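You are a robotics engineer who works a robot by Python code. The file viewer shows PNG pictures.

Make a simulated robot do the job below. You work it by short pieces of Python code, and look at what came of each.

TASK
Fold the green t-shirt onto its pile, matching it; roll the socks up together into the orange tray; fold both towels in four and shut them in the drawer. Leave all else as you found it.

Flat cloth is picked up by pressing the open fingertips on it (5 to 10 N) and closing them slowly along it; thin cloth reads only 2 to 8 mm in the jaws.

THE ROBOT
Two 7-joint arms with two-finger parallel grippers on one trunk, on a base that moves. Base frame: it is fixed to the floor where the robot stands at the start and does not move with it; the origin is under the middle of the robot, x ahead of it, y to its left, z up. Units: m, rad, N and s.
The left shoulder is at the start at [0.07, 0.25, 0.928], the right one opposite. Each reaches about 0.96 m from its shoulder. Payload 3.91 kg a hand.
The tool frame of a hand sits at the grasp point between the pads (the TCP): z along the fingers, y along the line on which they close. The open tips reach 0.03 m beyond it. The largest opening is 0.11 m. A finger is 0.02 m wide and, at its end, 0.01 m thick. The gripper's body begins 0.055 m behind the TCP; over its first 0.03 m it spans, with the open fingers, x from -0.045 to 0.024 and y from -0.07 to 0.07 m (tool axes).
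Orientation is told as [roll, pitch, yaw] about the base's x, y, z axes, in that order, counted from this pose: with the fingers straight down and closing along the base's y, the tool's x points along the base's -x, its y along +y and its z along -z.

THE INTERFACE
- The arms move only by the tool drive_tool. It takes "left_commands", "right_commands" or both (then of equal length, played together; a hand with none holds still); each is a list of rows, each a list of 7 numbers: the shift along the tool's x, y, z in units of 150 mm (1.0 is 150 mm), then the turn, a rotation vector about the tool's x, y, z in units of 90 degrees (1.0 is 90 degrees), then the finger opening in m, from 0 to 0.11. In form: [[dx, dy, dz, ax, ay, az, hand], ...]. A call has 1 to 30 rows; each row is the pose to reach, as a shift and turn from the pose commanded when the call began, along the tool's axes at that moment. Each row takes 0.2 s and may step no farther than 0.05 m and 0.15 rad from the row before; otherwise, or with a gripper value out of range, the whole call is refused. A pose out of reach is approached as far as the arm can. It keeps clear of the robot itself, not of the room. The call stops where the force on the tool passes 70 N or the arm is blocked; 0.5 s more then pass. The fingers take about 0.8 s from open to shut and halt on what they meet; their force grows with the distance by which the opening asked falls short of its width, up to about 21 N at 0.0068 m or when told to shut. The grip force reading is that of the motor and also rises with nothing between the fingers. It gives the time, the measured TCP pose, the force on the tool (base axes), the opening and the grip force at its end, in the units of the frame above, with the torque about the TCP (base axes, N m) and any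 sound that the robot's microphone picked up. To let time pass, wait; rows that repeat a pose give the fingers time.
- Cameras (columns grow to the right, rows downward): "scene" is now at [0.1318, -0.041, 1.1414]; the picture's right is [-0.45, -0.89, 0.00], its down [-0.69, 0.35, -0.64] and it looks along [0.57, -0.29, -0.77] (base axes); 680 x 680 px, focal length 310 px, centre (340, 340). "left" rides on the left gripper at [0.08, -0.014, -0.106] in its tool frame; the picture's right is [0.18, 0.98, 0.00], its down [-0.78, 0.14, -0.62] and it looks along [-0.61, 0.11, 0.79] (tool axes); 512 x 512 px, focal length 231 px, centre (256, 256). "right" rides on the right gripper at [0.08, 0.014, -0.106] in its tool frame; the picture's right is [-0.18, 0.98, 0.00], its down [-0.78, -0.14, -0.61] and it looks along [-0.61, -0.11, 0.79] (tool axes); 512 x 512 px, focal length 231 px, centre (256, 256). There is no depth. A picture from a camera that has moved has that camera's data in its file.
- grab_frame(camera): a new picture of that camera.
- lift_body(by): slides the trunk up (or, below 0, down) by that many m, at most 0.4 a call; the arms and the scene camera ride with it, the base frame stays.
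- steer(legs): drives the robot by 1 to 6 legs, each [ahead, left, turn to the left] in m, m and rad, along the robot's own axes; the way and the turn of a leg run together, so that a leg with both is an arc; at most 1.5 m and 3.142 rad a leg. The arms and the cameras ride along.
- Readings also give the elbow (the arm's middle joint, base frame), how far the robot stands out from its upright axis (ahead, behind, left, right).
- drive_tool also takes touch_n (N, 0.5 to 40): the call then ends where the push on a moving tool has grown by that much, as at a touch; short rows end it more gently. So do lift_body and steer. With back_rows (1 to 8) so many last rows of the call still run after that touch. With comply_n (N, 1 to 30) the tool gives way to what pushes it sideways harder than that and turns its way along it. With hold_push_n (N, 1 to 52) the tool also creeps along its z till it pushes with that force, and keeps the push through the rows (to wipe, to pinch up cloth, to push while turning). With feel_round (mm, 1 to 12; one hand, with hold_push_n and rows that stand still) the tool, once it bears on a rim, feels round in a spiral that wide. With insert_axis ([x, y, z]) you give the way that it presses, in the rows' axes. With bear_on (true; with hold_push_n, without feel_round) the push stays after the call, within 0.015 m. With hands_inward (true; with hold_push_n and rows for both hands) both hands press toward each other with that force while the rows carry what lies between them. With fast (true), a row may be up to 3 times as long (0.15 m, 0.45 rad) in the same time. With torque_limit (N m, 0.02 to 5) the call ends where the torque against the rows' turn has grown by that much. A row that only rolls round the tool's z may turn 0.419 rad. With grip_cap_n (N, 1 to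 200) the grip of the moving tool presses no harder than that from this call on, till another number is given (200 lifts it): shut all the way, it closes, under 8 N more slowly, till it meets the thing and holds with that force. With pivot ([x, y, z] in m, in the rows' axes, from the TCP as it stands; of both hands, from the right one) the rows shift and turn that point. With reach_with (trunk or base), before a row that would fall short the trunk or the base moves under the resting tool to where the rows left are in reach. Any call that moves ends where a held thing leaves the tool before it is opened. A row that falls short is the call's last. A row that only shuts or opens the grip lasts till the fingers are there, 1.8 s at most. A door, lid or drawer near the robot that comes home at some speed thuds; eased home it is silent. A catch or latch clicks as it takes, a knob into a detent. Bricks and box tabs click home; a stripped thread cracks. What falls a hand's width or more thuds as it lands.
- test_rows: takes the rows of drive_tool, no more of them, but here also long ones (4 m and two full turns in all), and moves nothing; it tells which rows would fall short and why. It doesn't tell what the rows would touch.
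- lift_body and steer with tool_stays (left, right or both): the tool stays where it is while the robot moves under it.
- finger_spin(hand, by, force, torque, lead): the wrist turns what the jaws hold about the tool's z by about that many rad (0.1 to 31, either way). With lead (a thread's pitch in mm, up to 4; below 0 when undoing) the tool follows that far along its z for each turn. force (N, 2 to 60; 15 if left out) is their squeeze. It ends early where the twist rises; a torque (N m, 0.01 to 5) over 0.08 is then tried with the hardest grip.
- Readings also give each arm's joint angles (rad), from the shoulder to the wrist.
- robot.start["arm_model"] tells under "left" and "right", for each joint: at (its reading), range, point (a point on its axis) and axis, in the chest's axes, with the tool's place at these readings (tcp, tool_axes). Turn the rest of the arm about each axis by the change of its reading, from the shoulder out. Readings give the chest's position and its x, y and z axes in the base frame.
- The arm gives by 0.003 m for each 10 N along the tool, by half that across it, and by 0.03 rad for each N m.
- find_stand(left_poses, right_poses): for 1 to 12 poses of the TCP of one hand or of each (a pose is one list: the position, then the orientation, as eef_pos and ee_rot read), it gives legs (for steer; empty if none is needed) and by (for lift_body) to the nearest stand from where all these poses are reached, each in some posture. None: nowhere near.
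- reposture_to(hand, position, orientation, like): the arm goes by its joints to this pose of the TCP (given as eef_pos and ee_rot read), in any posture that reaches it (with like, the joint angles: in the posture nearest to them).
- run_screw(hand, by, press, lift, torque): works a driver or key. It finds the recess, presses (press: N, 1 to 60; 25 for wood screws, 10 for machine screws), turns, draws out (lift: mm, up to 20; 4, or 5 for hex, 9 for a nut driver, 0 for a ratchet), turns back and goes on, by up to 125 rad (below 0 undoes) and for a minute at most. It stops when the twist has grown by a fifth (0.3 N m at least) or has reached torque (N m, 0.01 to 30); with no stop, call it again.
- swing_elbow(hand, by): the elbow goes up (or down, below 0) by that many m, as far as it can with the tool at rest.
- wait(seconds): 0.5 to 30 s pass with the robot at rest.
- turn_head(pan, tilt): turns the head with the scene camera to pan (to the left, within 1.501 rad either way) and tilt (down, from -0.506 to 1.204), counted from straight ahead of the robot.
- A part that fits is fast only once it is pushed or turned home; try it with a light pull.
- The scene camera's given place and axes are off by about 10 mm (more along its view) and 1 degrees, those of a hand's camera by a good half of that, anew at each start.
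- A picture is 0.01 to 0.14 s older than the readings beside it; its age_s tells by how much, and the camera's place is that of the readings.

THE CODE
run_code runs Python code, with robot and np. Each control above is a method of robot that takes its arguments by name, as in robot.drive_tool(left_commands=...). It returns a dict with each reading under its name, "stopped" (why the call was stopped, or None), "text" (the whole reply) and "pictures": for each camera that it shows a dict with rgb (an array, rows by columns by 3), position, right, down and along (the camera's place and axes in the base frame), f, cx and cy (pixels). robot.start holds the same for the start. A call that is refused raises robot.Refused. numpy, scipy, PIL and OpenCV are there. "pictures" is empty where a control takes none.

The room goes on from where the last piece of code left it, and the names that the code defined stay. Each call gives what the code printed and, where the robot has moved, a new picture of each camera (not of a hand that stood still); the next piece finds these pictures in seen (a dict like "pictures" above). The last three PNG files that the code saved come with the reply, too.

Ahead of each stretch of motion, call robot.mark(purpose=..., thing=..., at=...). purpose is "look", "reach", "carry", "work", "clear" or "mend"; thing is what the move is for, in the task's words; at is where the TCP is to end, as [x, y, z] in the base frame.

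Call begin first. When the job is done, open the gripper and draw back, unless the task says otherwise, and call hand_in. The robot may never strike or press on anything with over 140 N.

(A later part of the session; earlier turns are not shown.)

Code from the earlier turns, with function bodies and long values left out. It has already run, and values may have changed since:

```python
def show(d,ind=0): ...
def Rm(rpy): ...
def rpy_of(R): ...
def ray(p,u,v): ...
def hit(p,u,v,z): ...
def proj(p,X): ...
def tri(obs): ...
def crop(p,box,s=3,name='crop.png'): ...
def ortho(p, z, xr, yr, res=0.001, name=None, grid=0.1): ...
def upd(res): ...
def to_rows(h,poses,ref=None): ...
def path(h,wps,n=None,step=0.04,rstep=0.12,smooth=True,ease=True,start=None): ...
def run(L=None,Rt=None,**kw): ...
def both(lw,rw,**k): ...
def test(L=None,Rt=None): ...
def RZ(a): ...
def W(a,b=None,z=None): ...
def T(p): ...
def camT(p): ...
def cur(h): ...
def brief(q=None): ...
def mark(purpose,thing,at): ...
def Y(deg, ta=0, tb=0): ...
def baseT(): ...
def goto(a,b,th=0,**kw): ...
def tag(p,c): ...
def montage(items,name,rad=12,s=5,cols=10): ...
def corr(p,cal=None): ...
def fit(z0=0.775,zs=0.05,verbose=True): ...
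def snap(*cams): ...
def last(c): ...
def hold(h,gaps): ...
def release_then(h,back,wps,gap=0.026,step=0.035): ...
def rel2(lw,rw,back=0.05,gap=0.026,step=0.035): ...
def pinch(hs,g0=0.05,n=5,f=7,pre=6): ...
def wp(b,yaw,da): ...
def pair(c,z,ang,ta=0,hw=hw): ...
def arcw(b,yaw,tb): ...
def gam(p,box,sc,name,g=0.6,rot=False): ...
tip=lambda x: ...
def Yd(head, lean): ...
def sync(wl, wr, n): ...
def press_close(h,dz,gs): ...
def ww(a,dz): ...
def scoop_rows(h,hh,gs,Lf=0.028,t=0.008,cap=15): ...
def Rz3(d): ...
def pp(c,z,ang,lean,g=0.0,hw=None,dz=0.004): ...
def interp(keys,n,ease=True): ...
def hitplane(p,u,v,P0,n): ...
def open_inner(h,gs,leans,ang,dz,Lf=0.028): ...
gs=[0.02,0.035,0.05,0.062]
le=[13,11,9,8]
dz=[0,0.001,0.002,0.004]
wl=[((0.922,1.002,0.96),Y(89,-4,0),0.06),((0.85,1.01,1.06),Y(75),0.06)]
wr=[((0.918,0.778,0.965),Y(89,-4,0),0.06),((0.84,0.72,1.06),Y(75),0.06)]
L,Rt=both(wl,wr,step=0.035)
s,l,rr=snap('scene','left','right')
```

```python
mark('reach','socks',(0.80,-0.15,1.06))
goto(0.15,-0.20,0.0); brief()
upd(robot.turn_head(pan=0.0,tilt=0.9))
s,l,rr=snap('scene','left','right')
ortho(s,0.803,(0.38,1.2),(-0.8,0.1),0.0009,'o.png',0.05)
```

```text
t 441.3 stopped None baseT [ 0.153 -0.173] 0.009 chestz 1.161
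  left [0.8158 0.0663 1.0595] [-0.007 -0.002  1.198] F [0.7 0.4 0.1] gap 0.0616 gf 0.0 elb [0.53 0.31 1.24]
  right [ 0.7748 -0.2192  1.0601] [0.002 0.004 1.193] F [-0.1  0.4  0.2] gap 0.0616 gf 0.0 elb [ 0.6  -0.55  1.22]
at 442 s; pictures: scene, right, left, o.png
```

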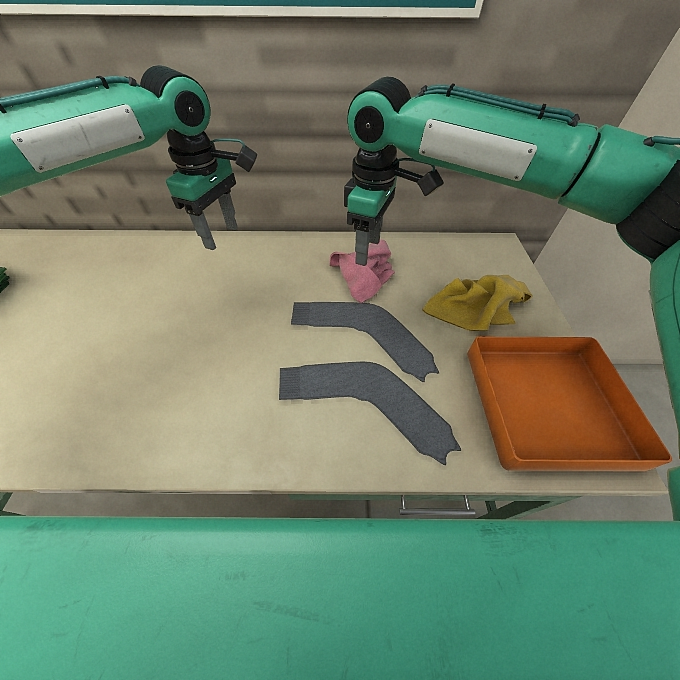

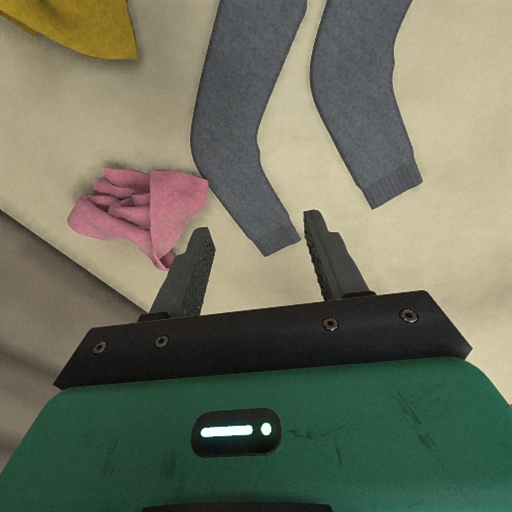

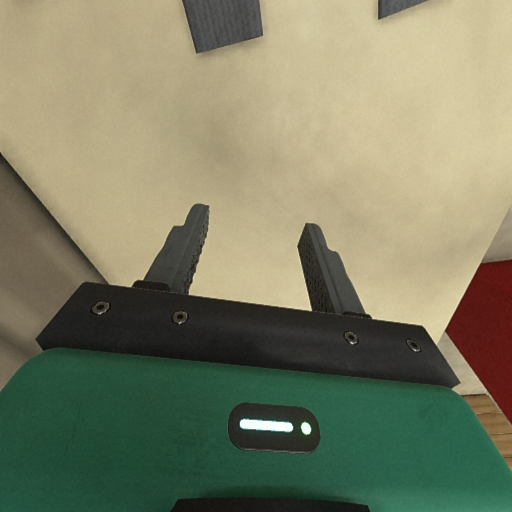

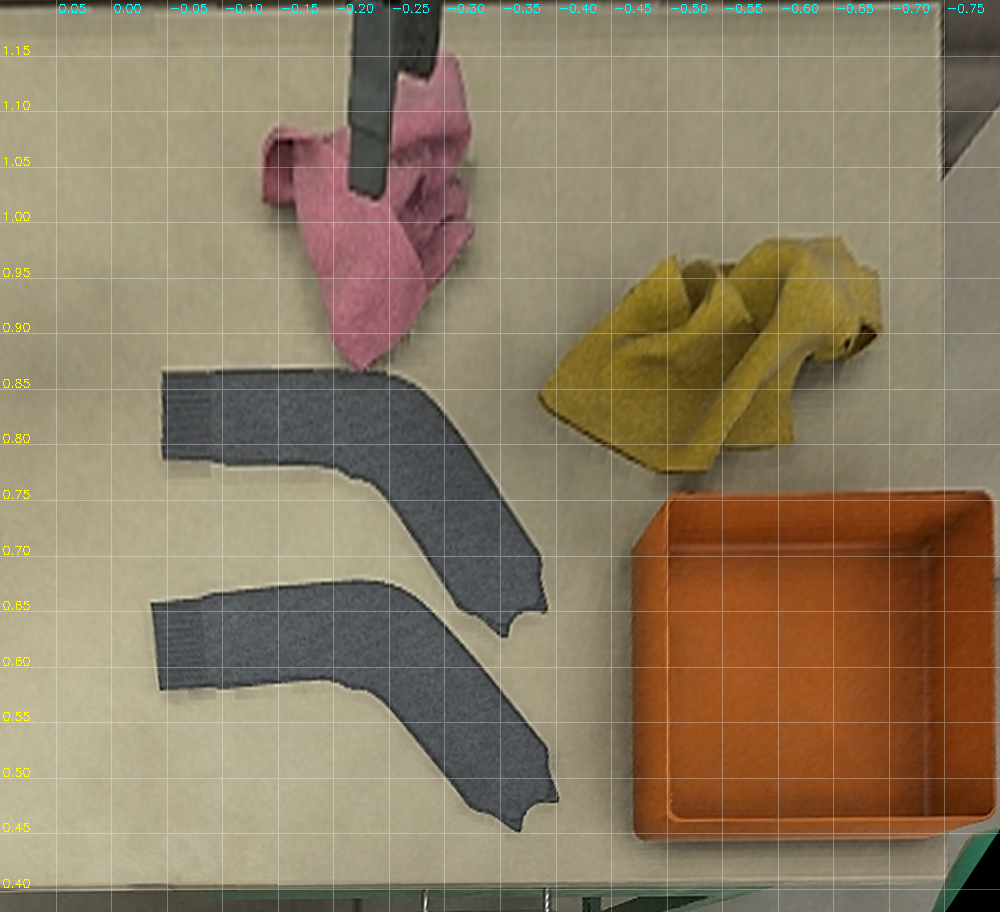

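```python
cf=np.array([0.8265,-0.0455]); tf=np.array([0.6395,-0.3725]); cn=np.array([0.618,-0.040]); tn=np.array([0.466,-0.3845])
R6=Rz3(6.0)[:2,:2]
f2n=lambda p: cn+R6@(np.array(p)-cf)
gl=np.array([0.8265,-0.075]); gr=np.array([0.678,-0.345])
print(f2n(tf),f2n(gl),f2n(gr))
mark('reach','far sock, cuff and toe',(0.75,-0.21,0.835))
wl=[((gl[0],gl[1]+0.005,0.90),Y(90),0.046),((gl[0],gl[1],0.838),Y(90),0.046)]
wr=[((gr[0]+0.003,gr[1]+0.005,0.90),Y(35),0.046),((gr[0],gr[1],0.841),Y(35),0.046)]
L,Rt=both(wl,wr,step=0.035)
q=test(L,Rt)
if 'every row' in q['text']:
    run(L,Rt); brief()
    l,rr=snap('left','right')
```

```text
[ 0.46620521 -0.38475548] [ 0.62108359 -0.0693384 ] [ 0.50161977 -0.35338178]
every row is in reach
t 445.5 stopped None baseT [ 0.153 -0.173] 0.009 chestz 1.1604
  left [ 0.8273 -0.0743  0.8381] [-0.    -0.003  1.572] F [0.5 0.3 0.1] gap 0.0464 gf 0.1 elb [0.6  0.2  1.14]
  right [ 0.6786 -0.3443  0.8402] [ 0.002 -0.002  0.612] F [-0.3  0.7  0.4] gap 0.0457 gf 0.0 elb [ 0.53 -0.68  1.12]
  >> left joints allow a turn about the tool's z of: [5.411, -0.524]
  >> right joints allow a turn about the tool's z of: [2.443, -3.491]
at 446 s; pictures: scene, right, left
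```

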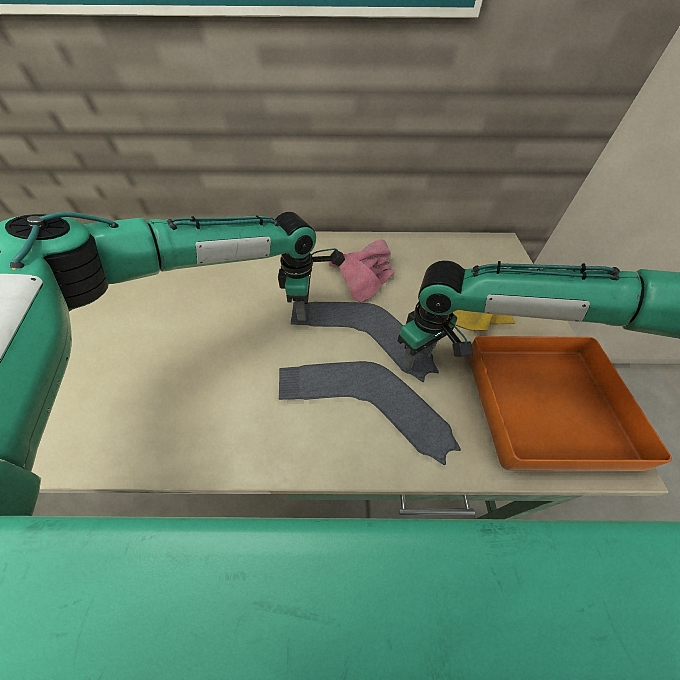

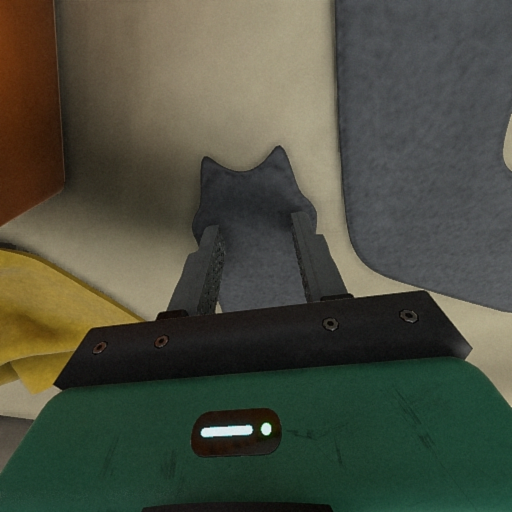

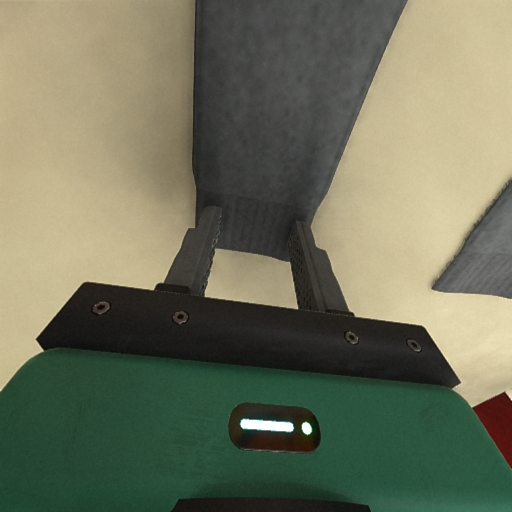

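```python
pinch(('left','right'),0.046,5,7,6); brief()
```

```text
t 453.5 stopped None baseT [ 0.153 -0.173] 0.009 chestz 1.1609
  left [ 0.8273 -0.0741  0.8269] [0.002 0.003 1.572] F [-0.5 -0.2  7.4] gap 0.0043 gf 21.2 elb [0.6  0.2  1.13]
  right [ 0.6789 -0.3442  0.831 ] [ 0.    -0.004  0.61 ] F [-0.6  0.9  6.8] gap 0.0043 gf 5.8 elb [ 0.53 -0.67  1.12]
  >> left joints allow a turn about the tool's z of: [5.411, -0.524]
  >> right joints allow a turn about the tool's z of: [2.443, -3.491]
at 454 s; pictures: scene, right, left
```

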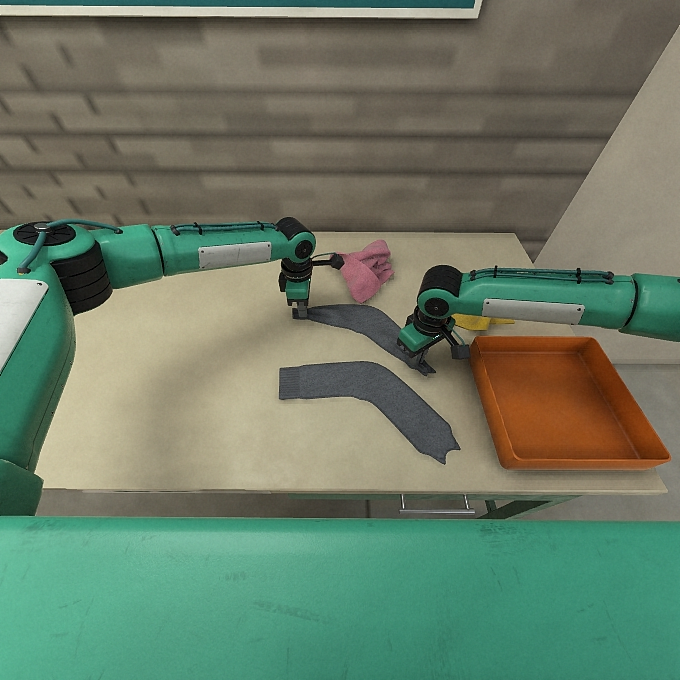

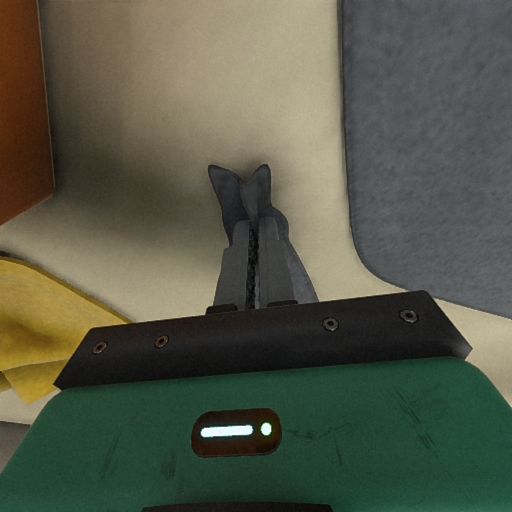

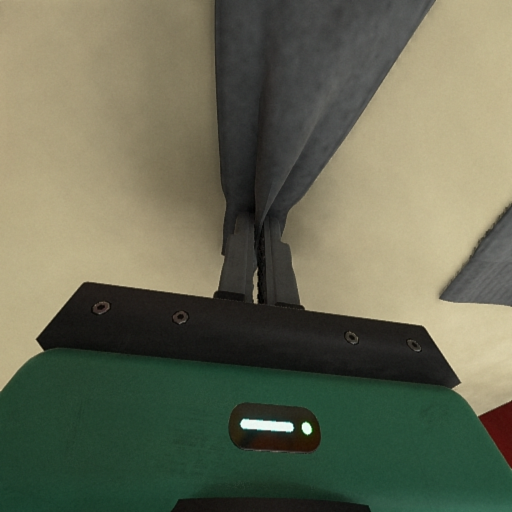

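```python
mark('carry','far sock onto the near sock',(0.56,-0.21,0.84))
tl=f2n(gl); tr=f2n(gr); nn=R6@np.array([0.876,-0.483])
wl=[((gl[0]-0.02,gl[1]-0.01,0.89),Y(92),0.0),(np.r_[tl+0.115*nn,0.955],Y(96),0.0)]
wr=[((gr[0]-0.015,gr[1]-0.012,0.894),Y(37),0.0),(np.r_[tr+0.115*nn,0.959],Y(41),0.0)]
L,Rt=sync(wl,wr,9)
run(L,Rt); brief()
s,l,rr=snap('scene','left','right')
gam(s,(250,250,500,480),4,'s2.png',0.7)
```

```text
t 456.3 stopped None baseT [ 0.153 -0.173] 0.009 chestz 1.1609
  left [ 0.7266 -0.115   0.9516] [-0.003 -0.005  1.671] F [ 0.7 -0.2  0.3] gap 0.0043 gf 21.1 elb [0.59 0.23 1.2 ]
  right [ 0.6076 -0.3986  0.9563] [0.    0.003 0.717] F [-0.5  0.5 -0.2] gap 0.0043 gf 5.5 elb [ 0.47 -0.74  1.18]
  >> left joints allow a turn about the tool's z of: [5.934, 0.0]
  >> right joints allow a turn about the tool's z of: [2.443, -3.491]
at 457 s; pictures: scene, right, left, s2.png
```

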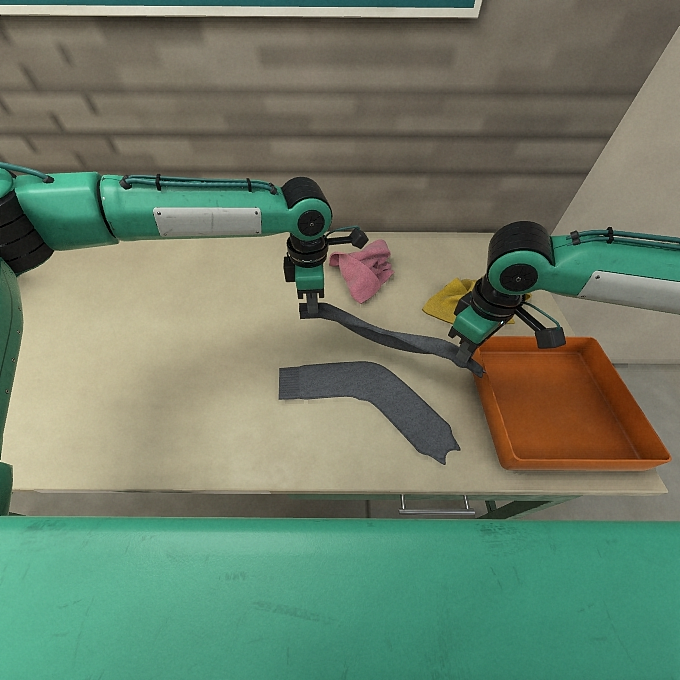

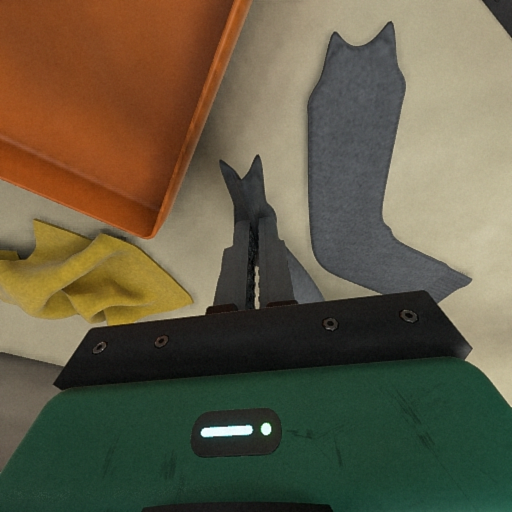

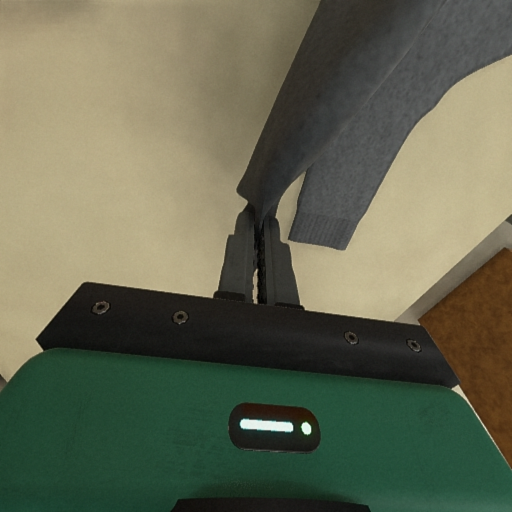

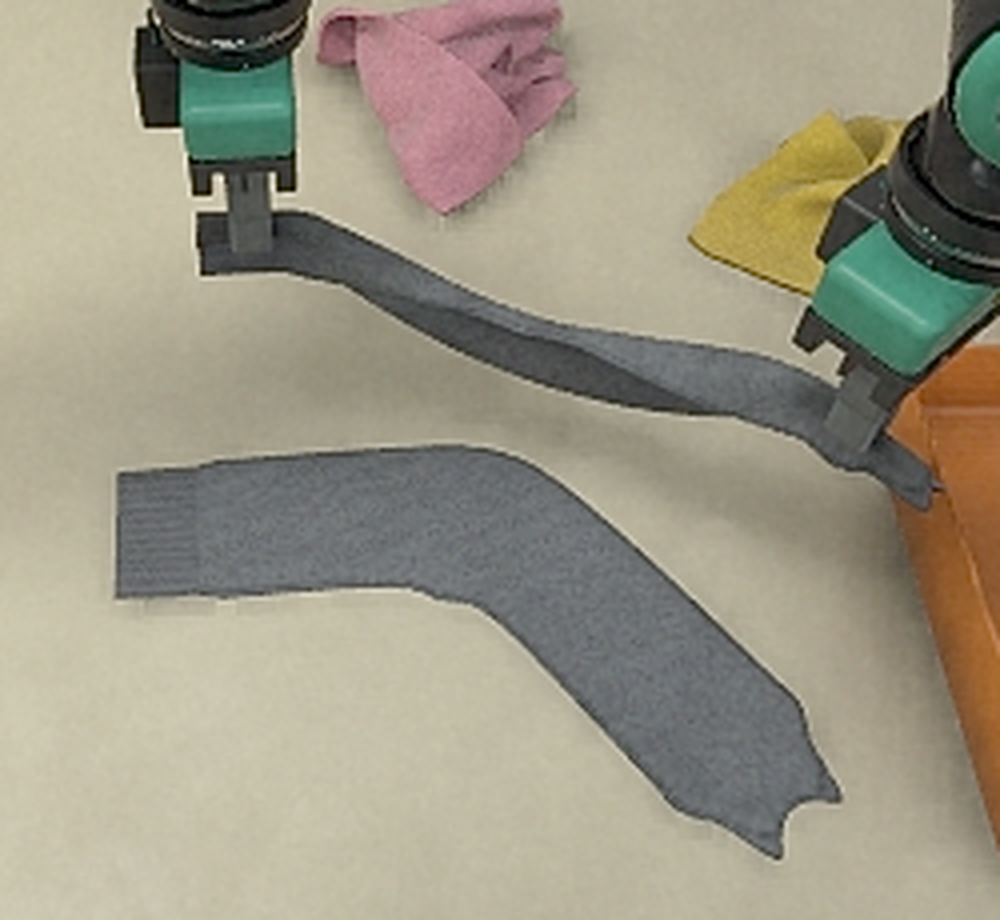

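```python
wl=[(np.r_[tl+0.075*nn,0.885],Y(95),0.0)]
wr=[(np.r_[tr+0.075*nn,0.889],Y(41),0.0)]
L,Rt=sync(wl,wr,5)
run(L,Rt); brief()
s,l,rr=snap('scene','left','right')
gam(s,(250,250,500,480),4,'s2.png',0.7)
```

```text
t 458.3 stopped None baseT [ 0.153 -0.173] 0.009 chestz 1.1609
  left [ 0.6897 -0.0988  0.8849] [0.002 0.    1.659] F [ 0.6 -0.4 -0.1] gap 0.0043 gf 21.0 elb [0.58 0.25 1.17]
  right [ 0.5705 -0.3826  0.8886] [0.    0.003 0.717] F [-0.3  0.9  0.1] gap 0.0043 gf 4.9 elb [ 0.48 -0.74  1.14]
  >> left joints allow a turn about the tool's z of: [5.934, 0.0]
  >> right joints allow a turn about the tool's z of: [2.269, -3.665]
at 459 s; pictures: scene, right, left, s2.png
```

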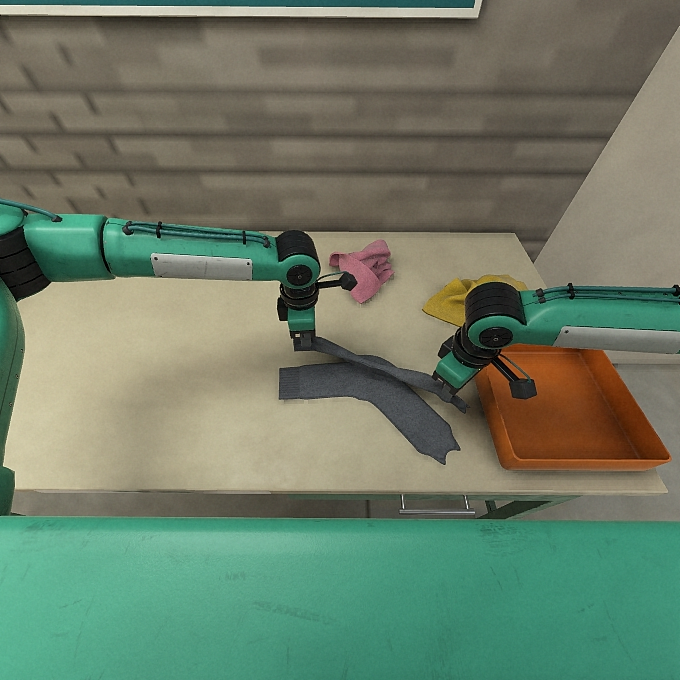

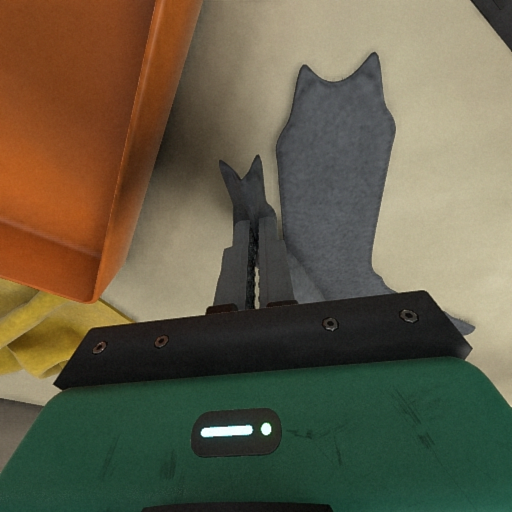

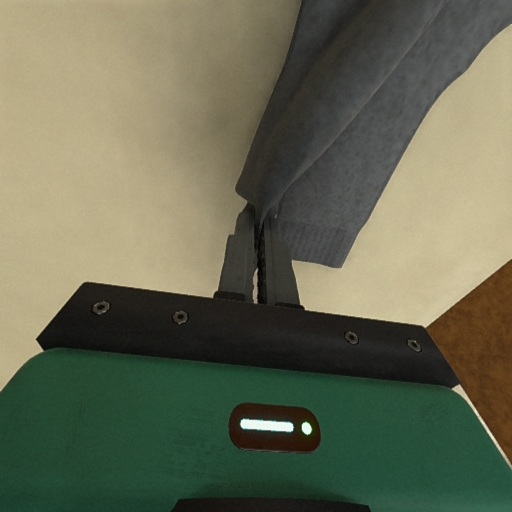

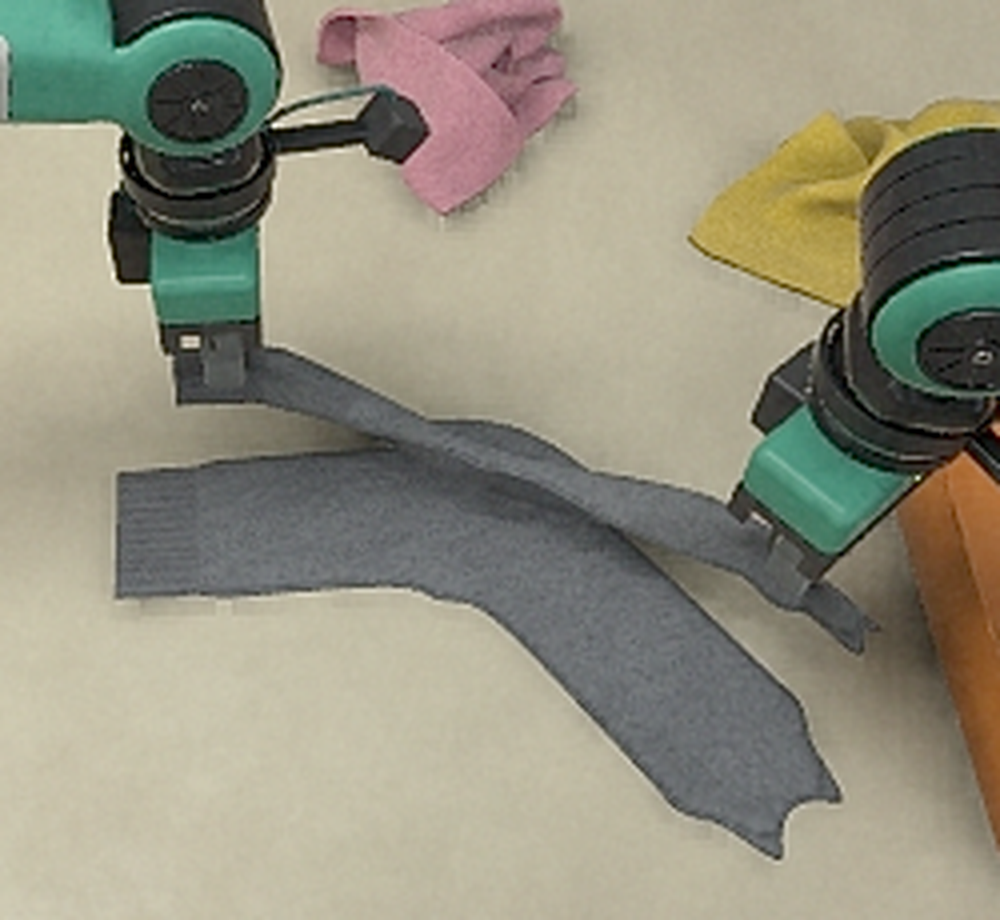

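```python
wl=[(np.r_[tl+0.02*nn,0.85],Y(95),0.0),(np.r_[tl,0.833],Y(95),0.0)]
wr=[(np.r_[tr+0.02*nn,0.854],Y(41),0.0),(np.r_[tr,0.837],Y(41),0.0)]
L,Rt=sync(wl,wr,6)
run(L,Rt); brief()
s,l,rr=snap('scene','left','right')
gam(s,(250,280,500,490),4,'s2.png',0.7)
```

```text
t 460.8 stopped None baseT [ 0.153 -0.173] 0.009 chestz 1.1602
  left [ 0.6216 -0.0698  0.8324] [0.003 0.    1.658] F [0.5 0.5 1.5] gap 0.0043 gf 20.7 elb [0.52 0.29 1.01]
  right [ 0.502  -0.3526  0.8375] [ 0.002 -0.005  0.715] F [-0.2  0.9  1.4] gap 0.0043 gf 4.4 elb [ 0.49 -0.72  1.11]
  >> left joints allow a turn about the tool's z of: [6.109, 0.0]
  >> right joints allow a turn about the tool's z of: [2.269, -4.014]
at 461 s; pictures: scene, right, left, s2.png
```

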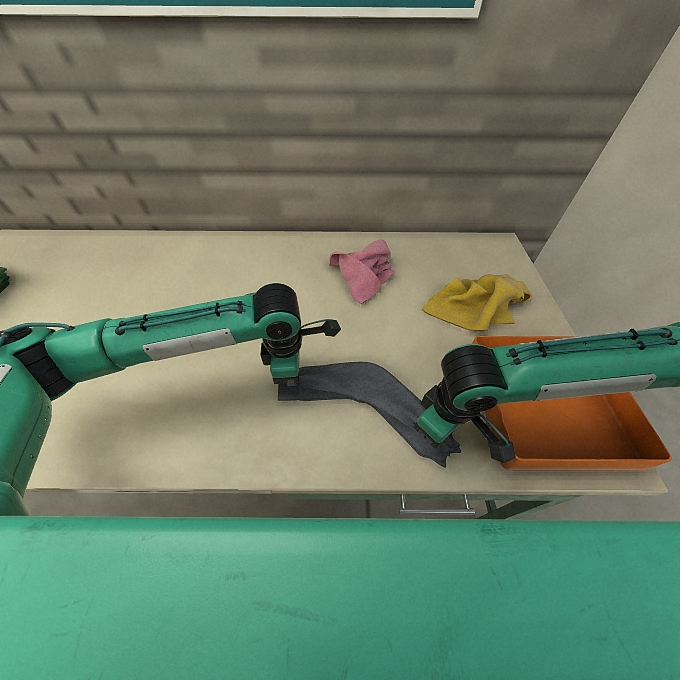

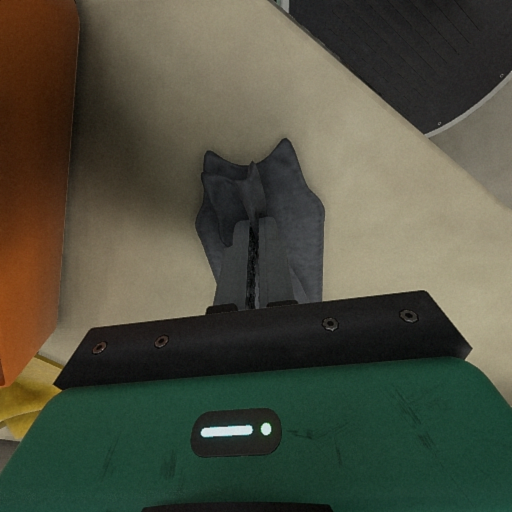

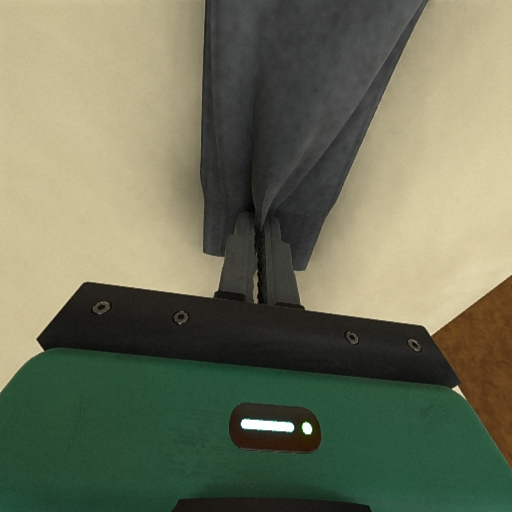

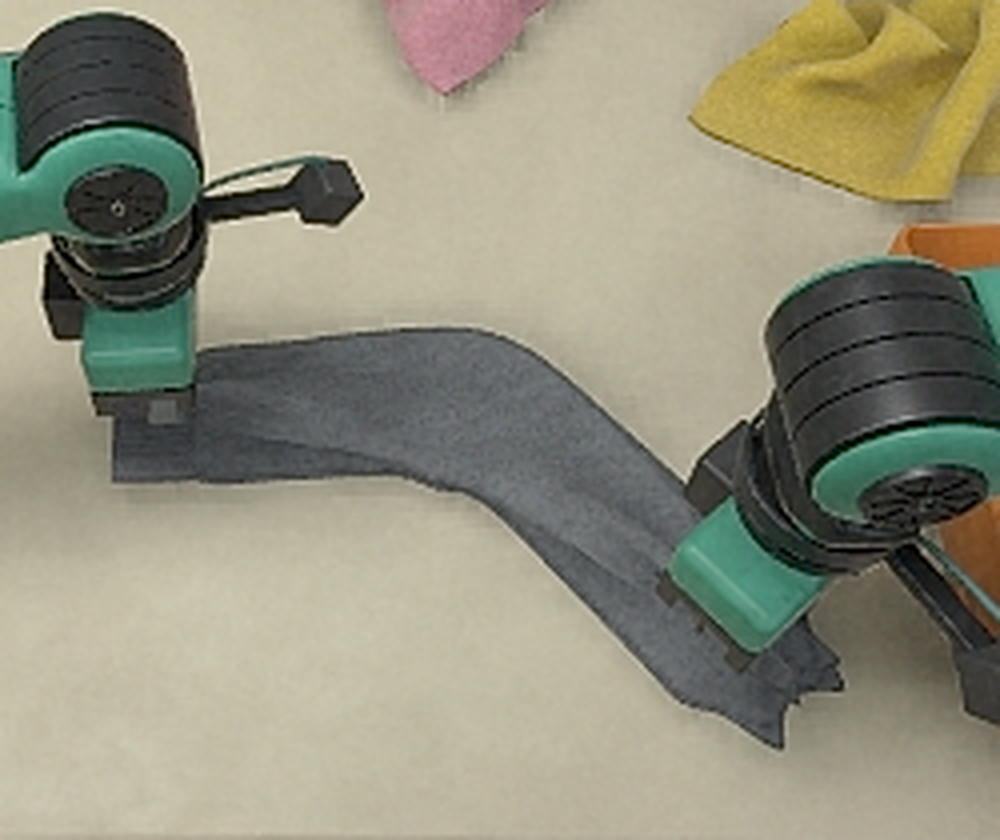

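```python
mark('clear','far sock',(0.50,-0.36,0.89))
pl,pr=cur('left')[0],cur('right')[0]
L=[(pl,Y(95),g) for g in (0.018,0.032,0.046)]; Rt=[(pr,Y(41),g) for g in (0.018,0.032,0.046)]
run(L,Rt)
HF=41.0
df=np.array([np.cos(np.radians(HF)),np.sin(np.radians(HF))])
def RH(head,lean):  # closing along heading; lean>0: fingers point forward along heading
    return Rz3(head-90)@Y(0,0,lean)
mark('reach','socks, toe ends',(0.478,-0.374,0.84))
wl=[(pl+[0,0,0.04],Y(92),0.046),((0.66,0.10,0.98),Y(45),0.046)]
wr=[(pr+[0,0,0.035],Y(35),0.048),((0.480,-0.372,0.885),RH(HF,4),0.055)]
L,Rt=both(wl,wr,step=0.035)
run(L,Rt); brief()
s,l,rr=snap('scene','left','right')
ortho(rr,0.805,(0.42,0.62),(-0.44,-0.24),0.00025,'or.png',0.02)
```

```text
t 469.4 stopped None baseT [ 0.153 -0.173] 0.009 chestz 1.1609
  left [0.6516 0.0658 0.9575] [-0.002  0.002  0.958] F [0.6 0.4 0.7] gap 0.0461 gf 0.0 elb [0.46 0.38 1.1 ]
  right [ 0.4876 -0.366   0.8808] [ 0.047 -0.008 -0.461] F [-0.2  0.4  0.4] gap 0.0522 gf 0.1 elb [ 0.46 -0.74  1.11]
  >> right hand out of reach, approached as far as the arm can: row 12 (row 12: joint 4 at its end (1 is at the shoulder); short by 0.004 m and 0.105 rad)
  >> left joints allow a turn about the tool's z of: [5.061, -0.873]
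  >> right joints allow a turn about the tool's z of: [1.047, -5.236]
at 469 s; pictures: scene, right, left, or.png
```

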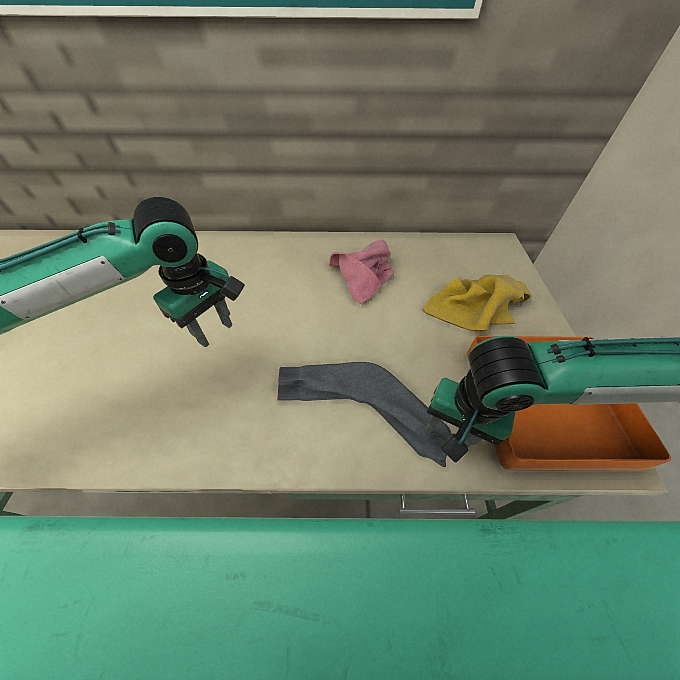

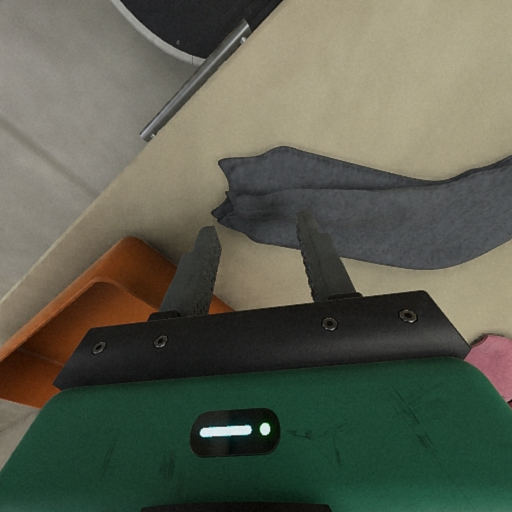

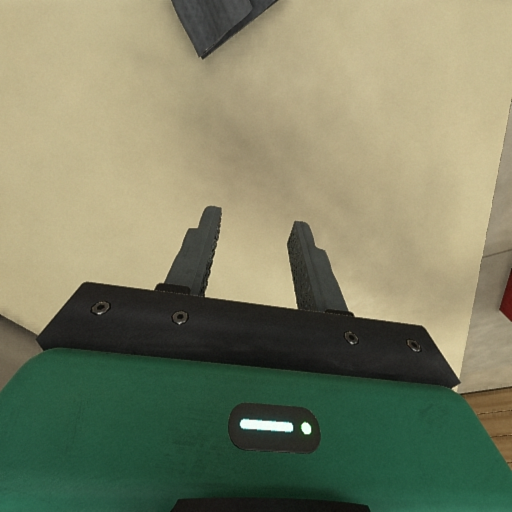

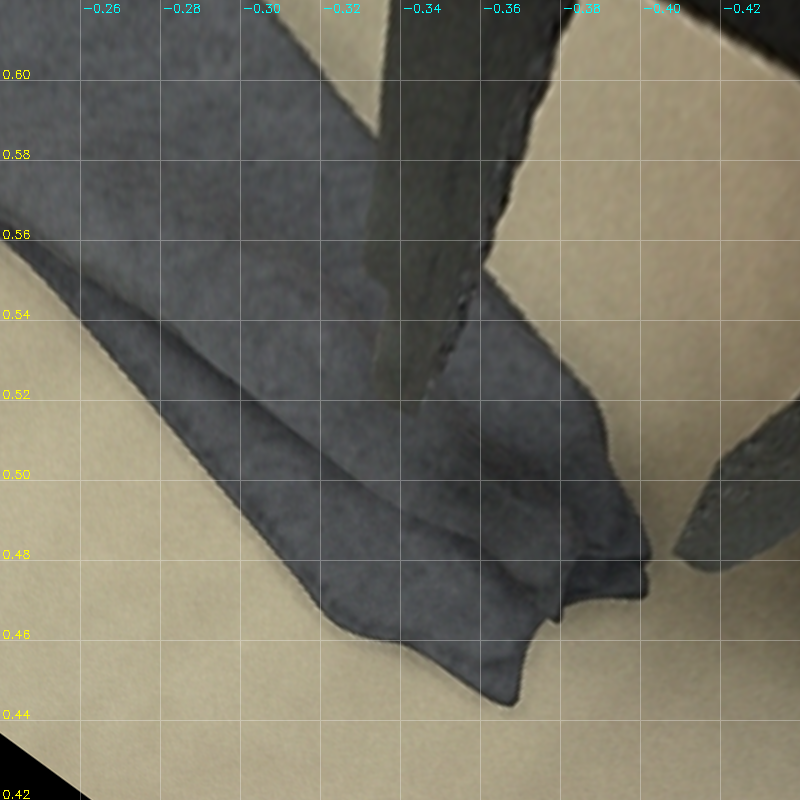

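```python
gam(rr,(190,120,512,300),3,'r2.png',0.6,True)
ortho(s,0.805,(0.40,0.75),(-0.45,0.0),0.0005,'o.png',0.05)
r=robot.wait(seconds=0.5) if False else None
am=robot.start['arm_model']['right']
for j in am['joints'] if isinstance(am,dict) and 'joints' in am else am: print(j)
```

```text
at
range
point
axis
slides
tcp
tool_axes
at 469 s; pictures: r2.png, o.png
```

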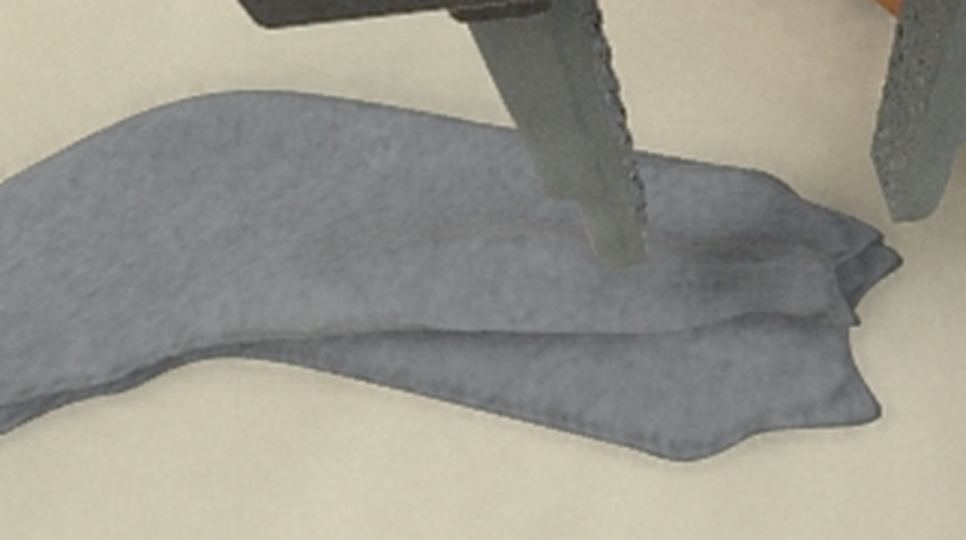

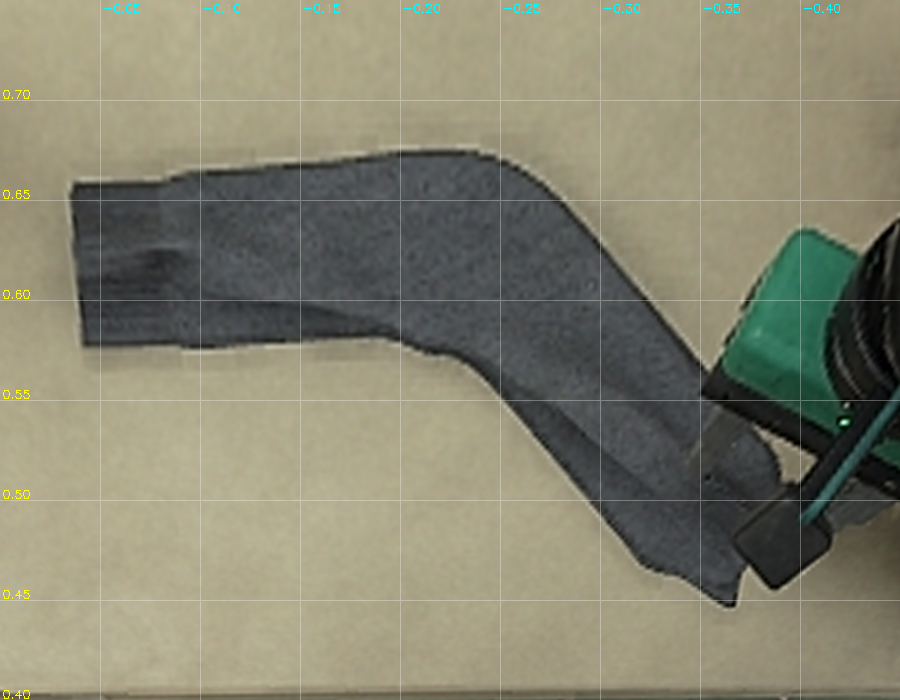

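```python
mark('reach','socks, toe ends',(0.48,-0.378,0.835))
goto(0.05,-0.14,0.0,tool_stays='right'); brief()
Z0={'left':0.825,'right':0.829}
LF=0.028; TF=0.008
def dirv(head): return np.array([np.cos(np.radians(head)),np.sin(np.radians(head)),0.0])
def scoop_pose(h,Pin,head,g,hh,cap=15,up=0.0):
    ge=max(g,0.012)
    th=min(cap,np.degrees(np.arcsin(min(1,hh/(ge+TF)))))
    Rn=RH(head,th)
    inner=np.array([Pin[0],Pin[1],Z0[h]-LF+hh+up])
    return (inner-ge/2*Rn[:,1]-LF*Rn[:,2],Rn,g)
O=np.array([0.471,-0.388]); dl=np.array([-df[1],df[0]])
Pin=O+0.041*df+0.002*dl
w=scoop_pose('right',Pin,HF,0.055,0.005,up=0.004)
w0=(w[0]+[0,0,0.03],w[1],w[2])
Rt=path('right',[w0,w],step=0.025)
q=test(None,Rt)
if 'every row' in q['text']:
    run(None,Rt)
    r=run(None,hold('right',[0.055]*5),hold_push_n=7); brief(); print(r['right_ft_torque'])
    rr,=snap('right') if isinstance(snap('right'),(list,tuple)) else (snap('right'),)
    gam(rr,(130,110,400,330),4,'r2.png',0.6,True)
```

```text
t 472.0 stopped None baseT [ 0.05 -0.15] -0.003 chestz 1.1608
  left [0.552  0.0932 0.9575] [-0.002  0.002  0.949] F [0.5 0.1 0.3] gap 0.0461 gf 0.1 elb [0.37 0.41 1.1 ]
  right [ 0.4885 -0.3667  0.8809] [ 0.046 -0.009 -0.47 ] F [-0.2  0.8  0.2] gap 0.0522 gf 0.0 elb [ 0.35 -0.72  1.12]
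every row is in reach
t 474.7 stopped None baseT [ 0.05 -0.15] -0.003 chestz 1.1609
  left [0.5521 0.0931 0.9574] [-0.002  0.002  0.949] F [0.7 0.3 0.6] gap 0.0461 gf 0.1 elb [0.37 0.41 1.1 ]
  right [ 0.4786 -0.3791  0.8323] [ 0.075 -0.002 -0.856] F [-0.  -0.1  7.4] gap 0.0554 gf 0.0 elb [ 0.33 -0.73  1.09]
  >> right joints allow a turn about the tool's z of: [0.873, -5.236]
[-0.07, 0.01, 0.0]
at 475 s; pictures: scene, right, left, r2.png
```

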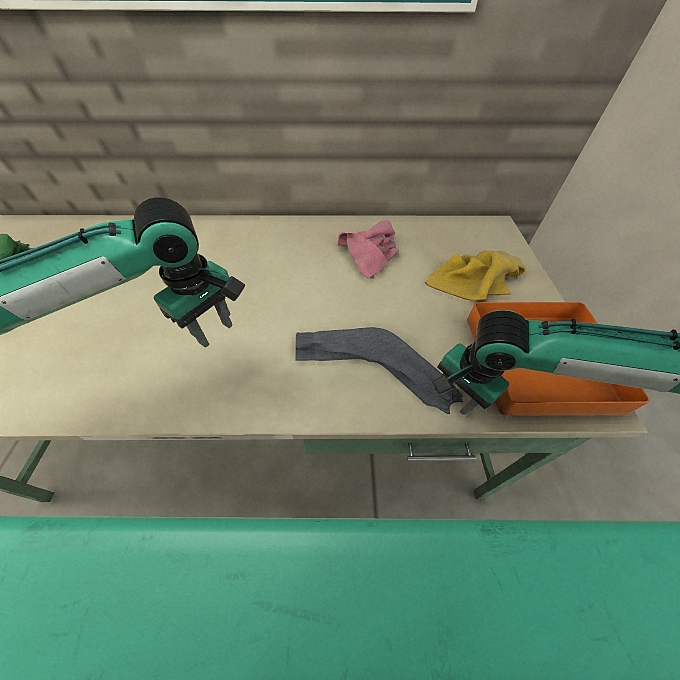

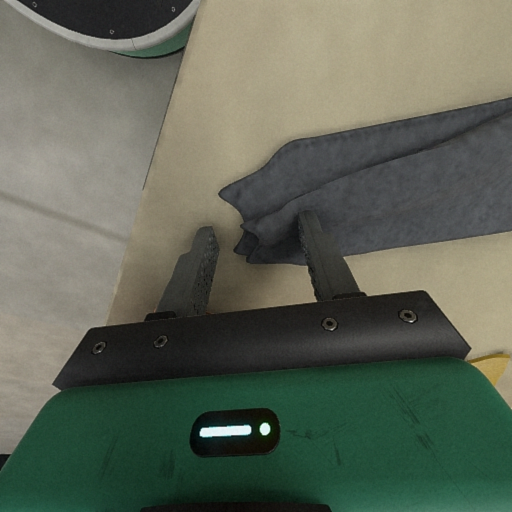

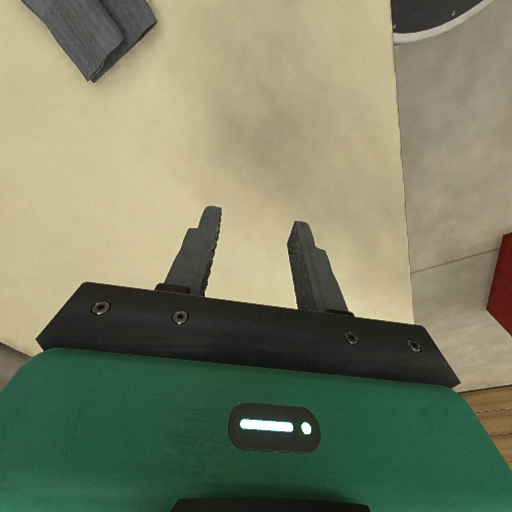

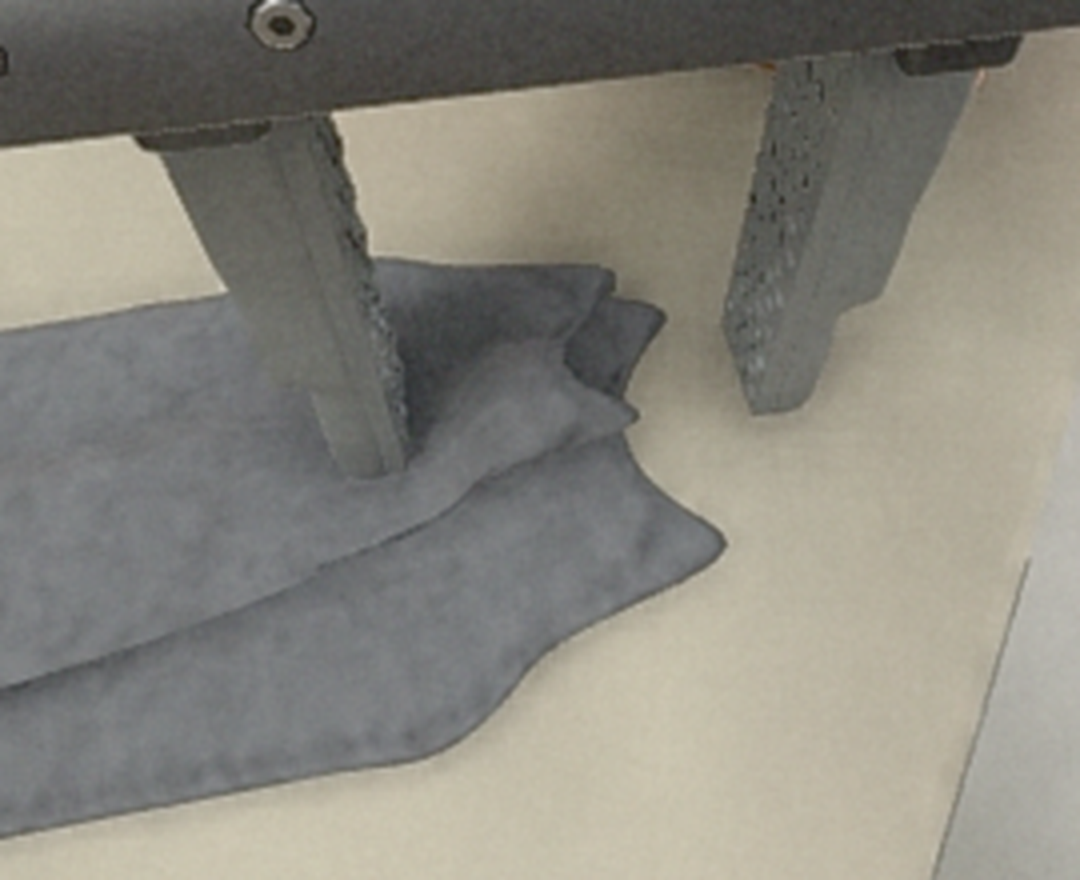

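```python
def sweep(h,head,hh,gend=0.0,dg=0.0075,cap=15,gmin=0.012):
    p,R,g=cur(h); inner=p+g/2*R[:,1]+LF*R[:,2]
    n=max(1,int(round((g-gmin)/dg)))
    gs=list(np.linspace(g,gmin,n+1)[1:])+[gend,gend]
    out=[]
    for gg in gs:
        ge=max(gg,gmin); th=min(cap,np.degrees(np.arcsin(min(1,hh/(ge+TF)))))
        Rn=RH(head,th); out.append((inner-ge/2*Rn[:,1]-LF*Rn[:,2],Rn,gg))
    return out
run(None,sweep('right',HF,0.0047)); brief()
rr=snap('right'); rr=rr[0] if isinstance(rr,(list,tuple)) else rr
gam(rr,(130,110,400,330),4,'r2.png',0.6,True)
```

```text
t 476.7 stopped None baseT [ 0.05 -0.15] -0.003 chestz 1.1608
  left [0.552  0.093  0.9576] [-0.002  0.     0.949] F [0.6 0.1 0.1] gap 0.0461 gf 0.1 elb [0.37 0.41 1.1 ]
  right [ 0.4915 -0.3674  0.8323] [ 0.239  0.003 -0.851] F [-1.  -0.4  6.5] gap 0.0061 gf 12.3 elb [ 0.32 -0.73  1.09]
  >> right joints allow a turn about the tool's z of: [0.873, -5.411]
at 477 s; pictures: scene, right, r2.png
```

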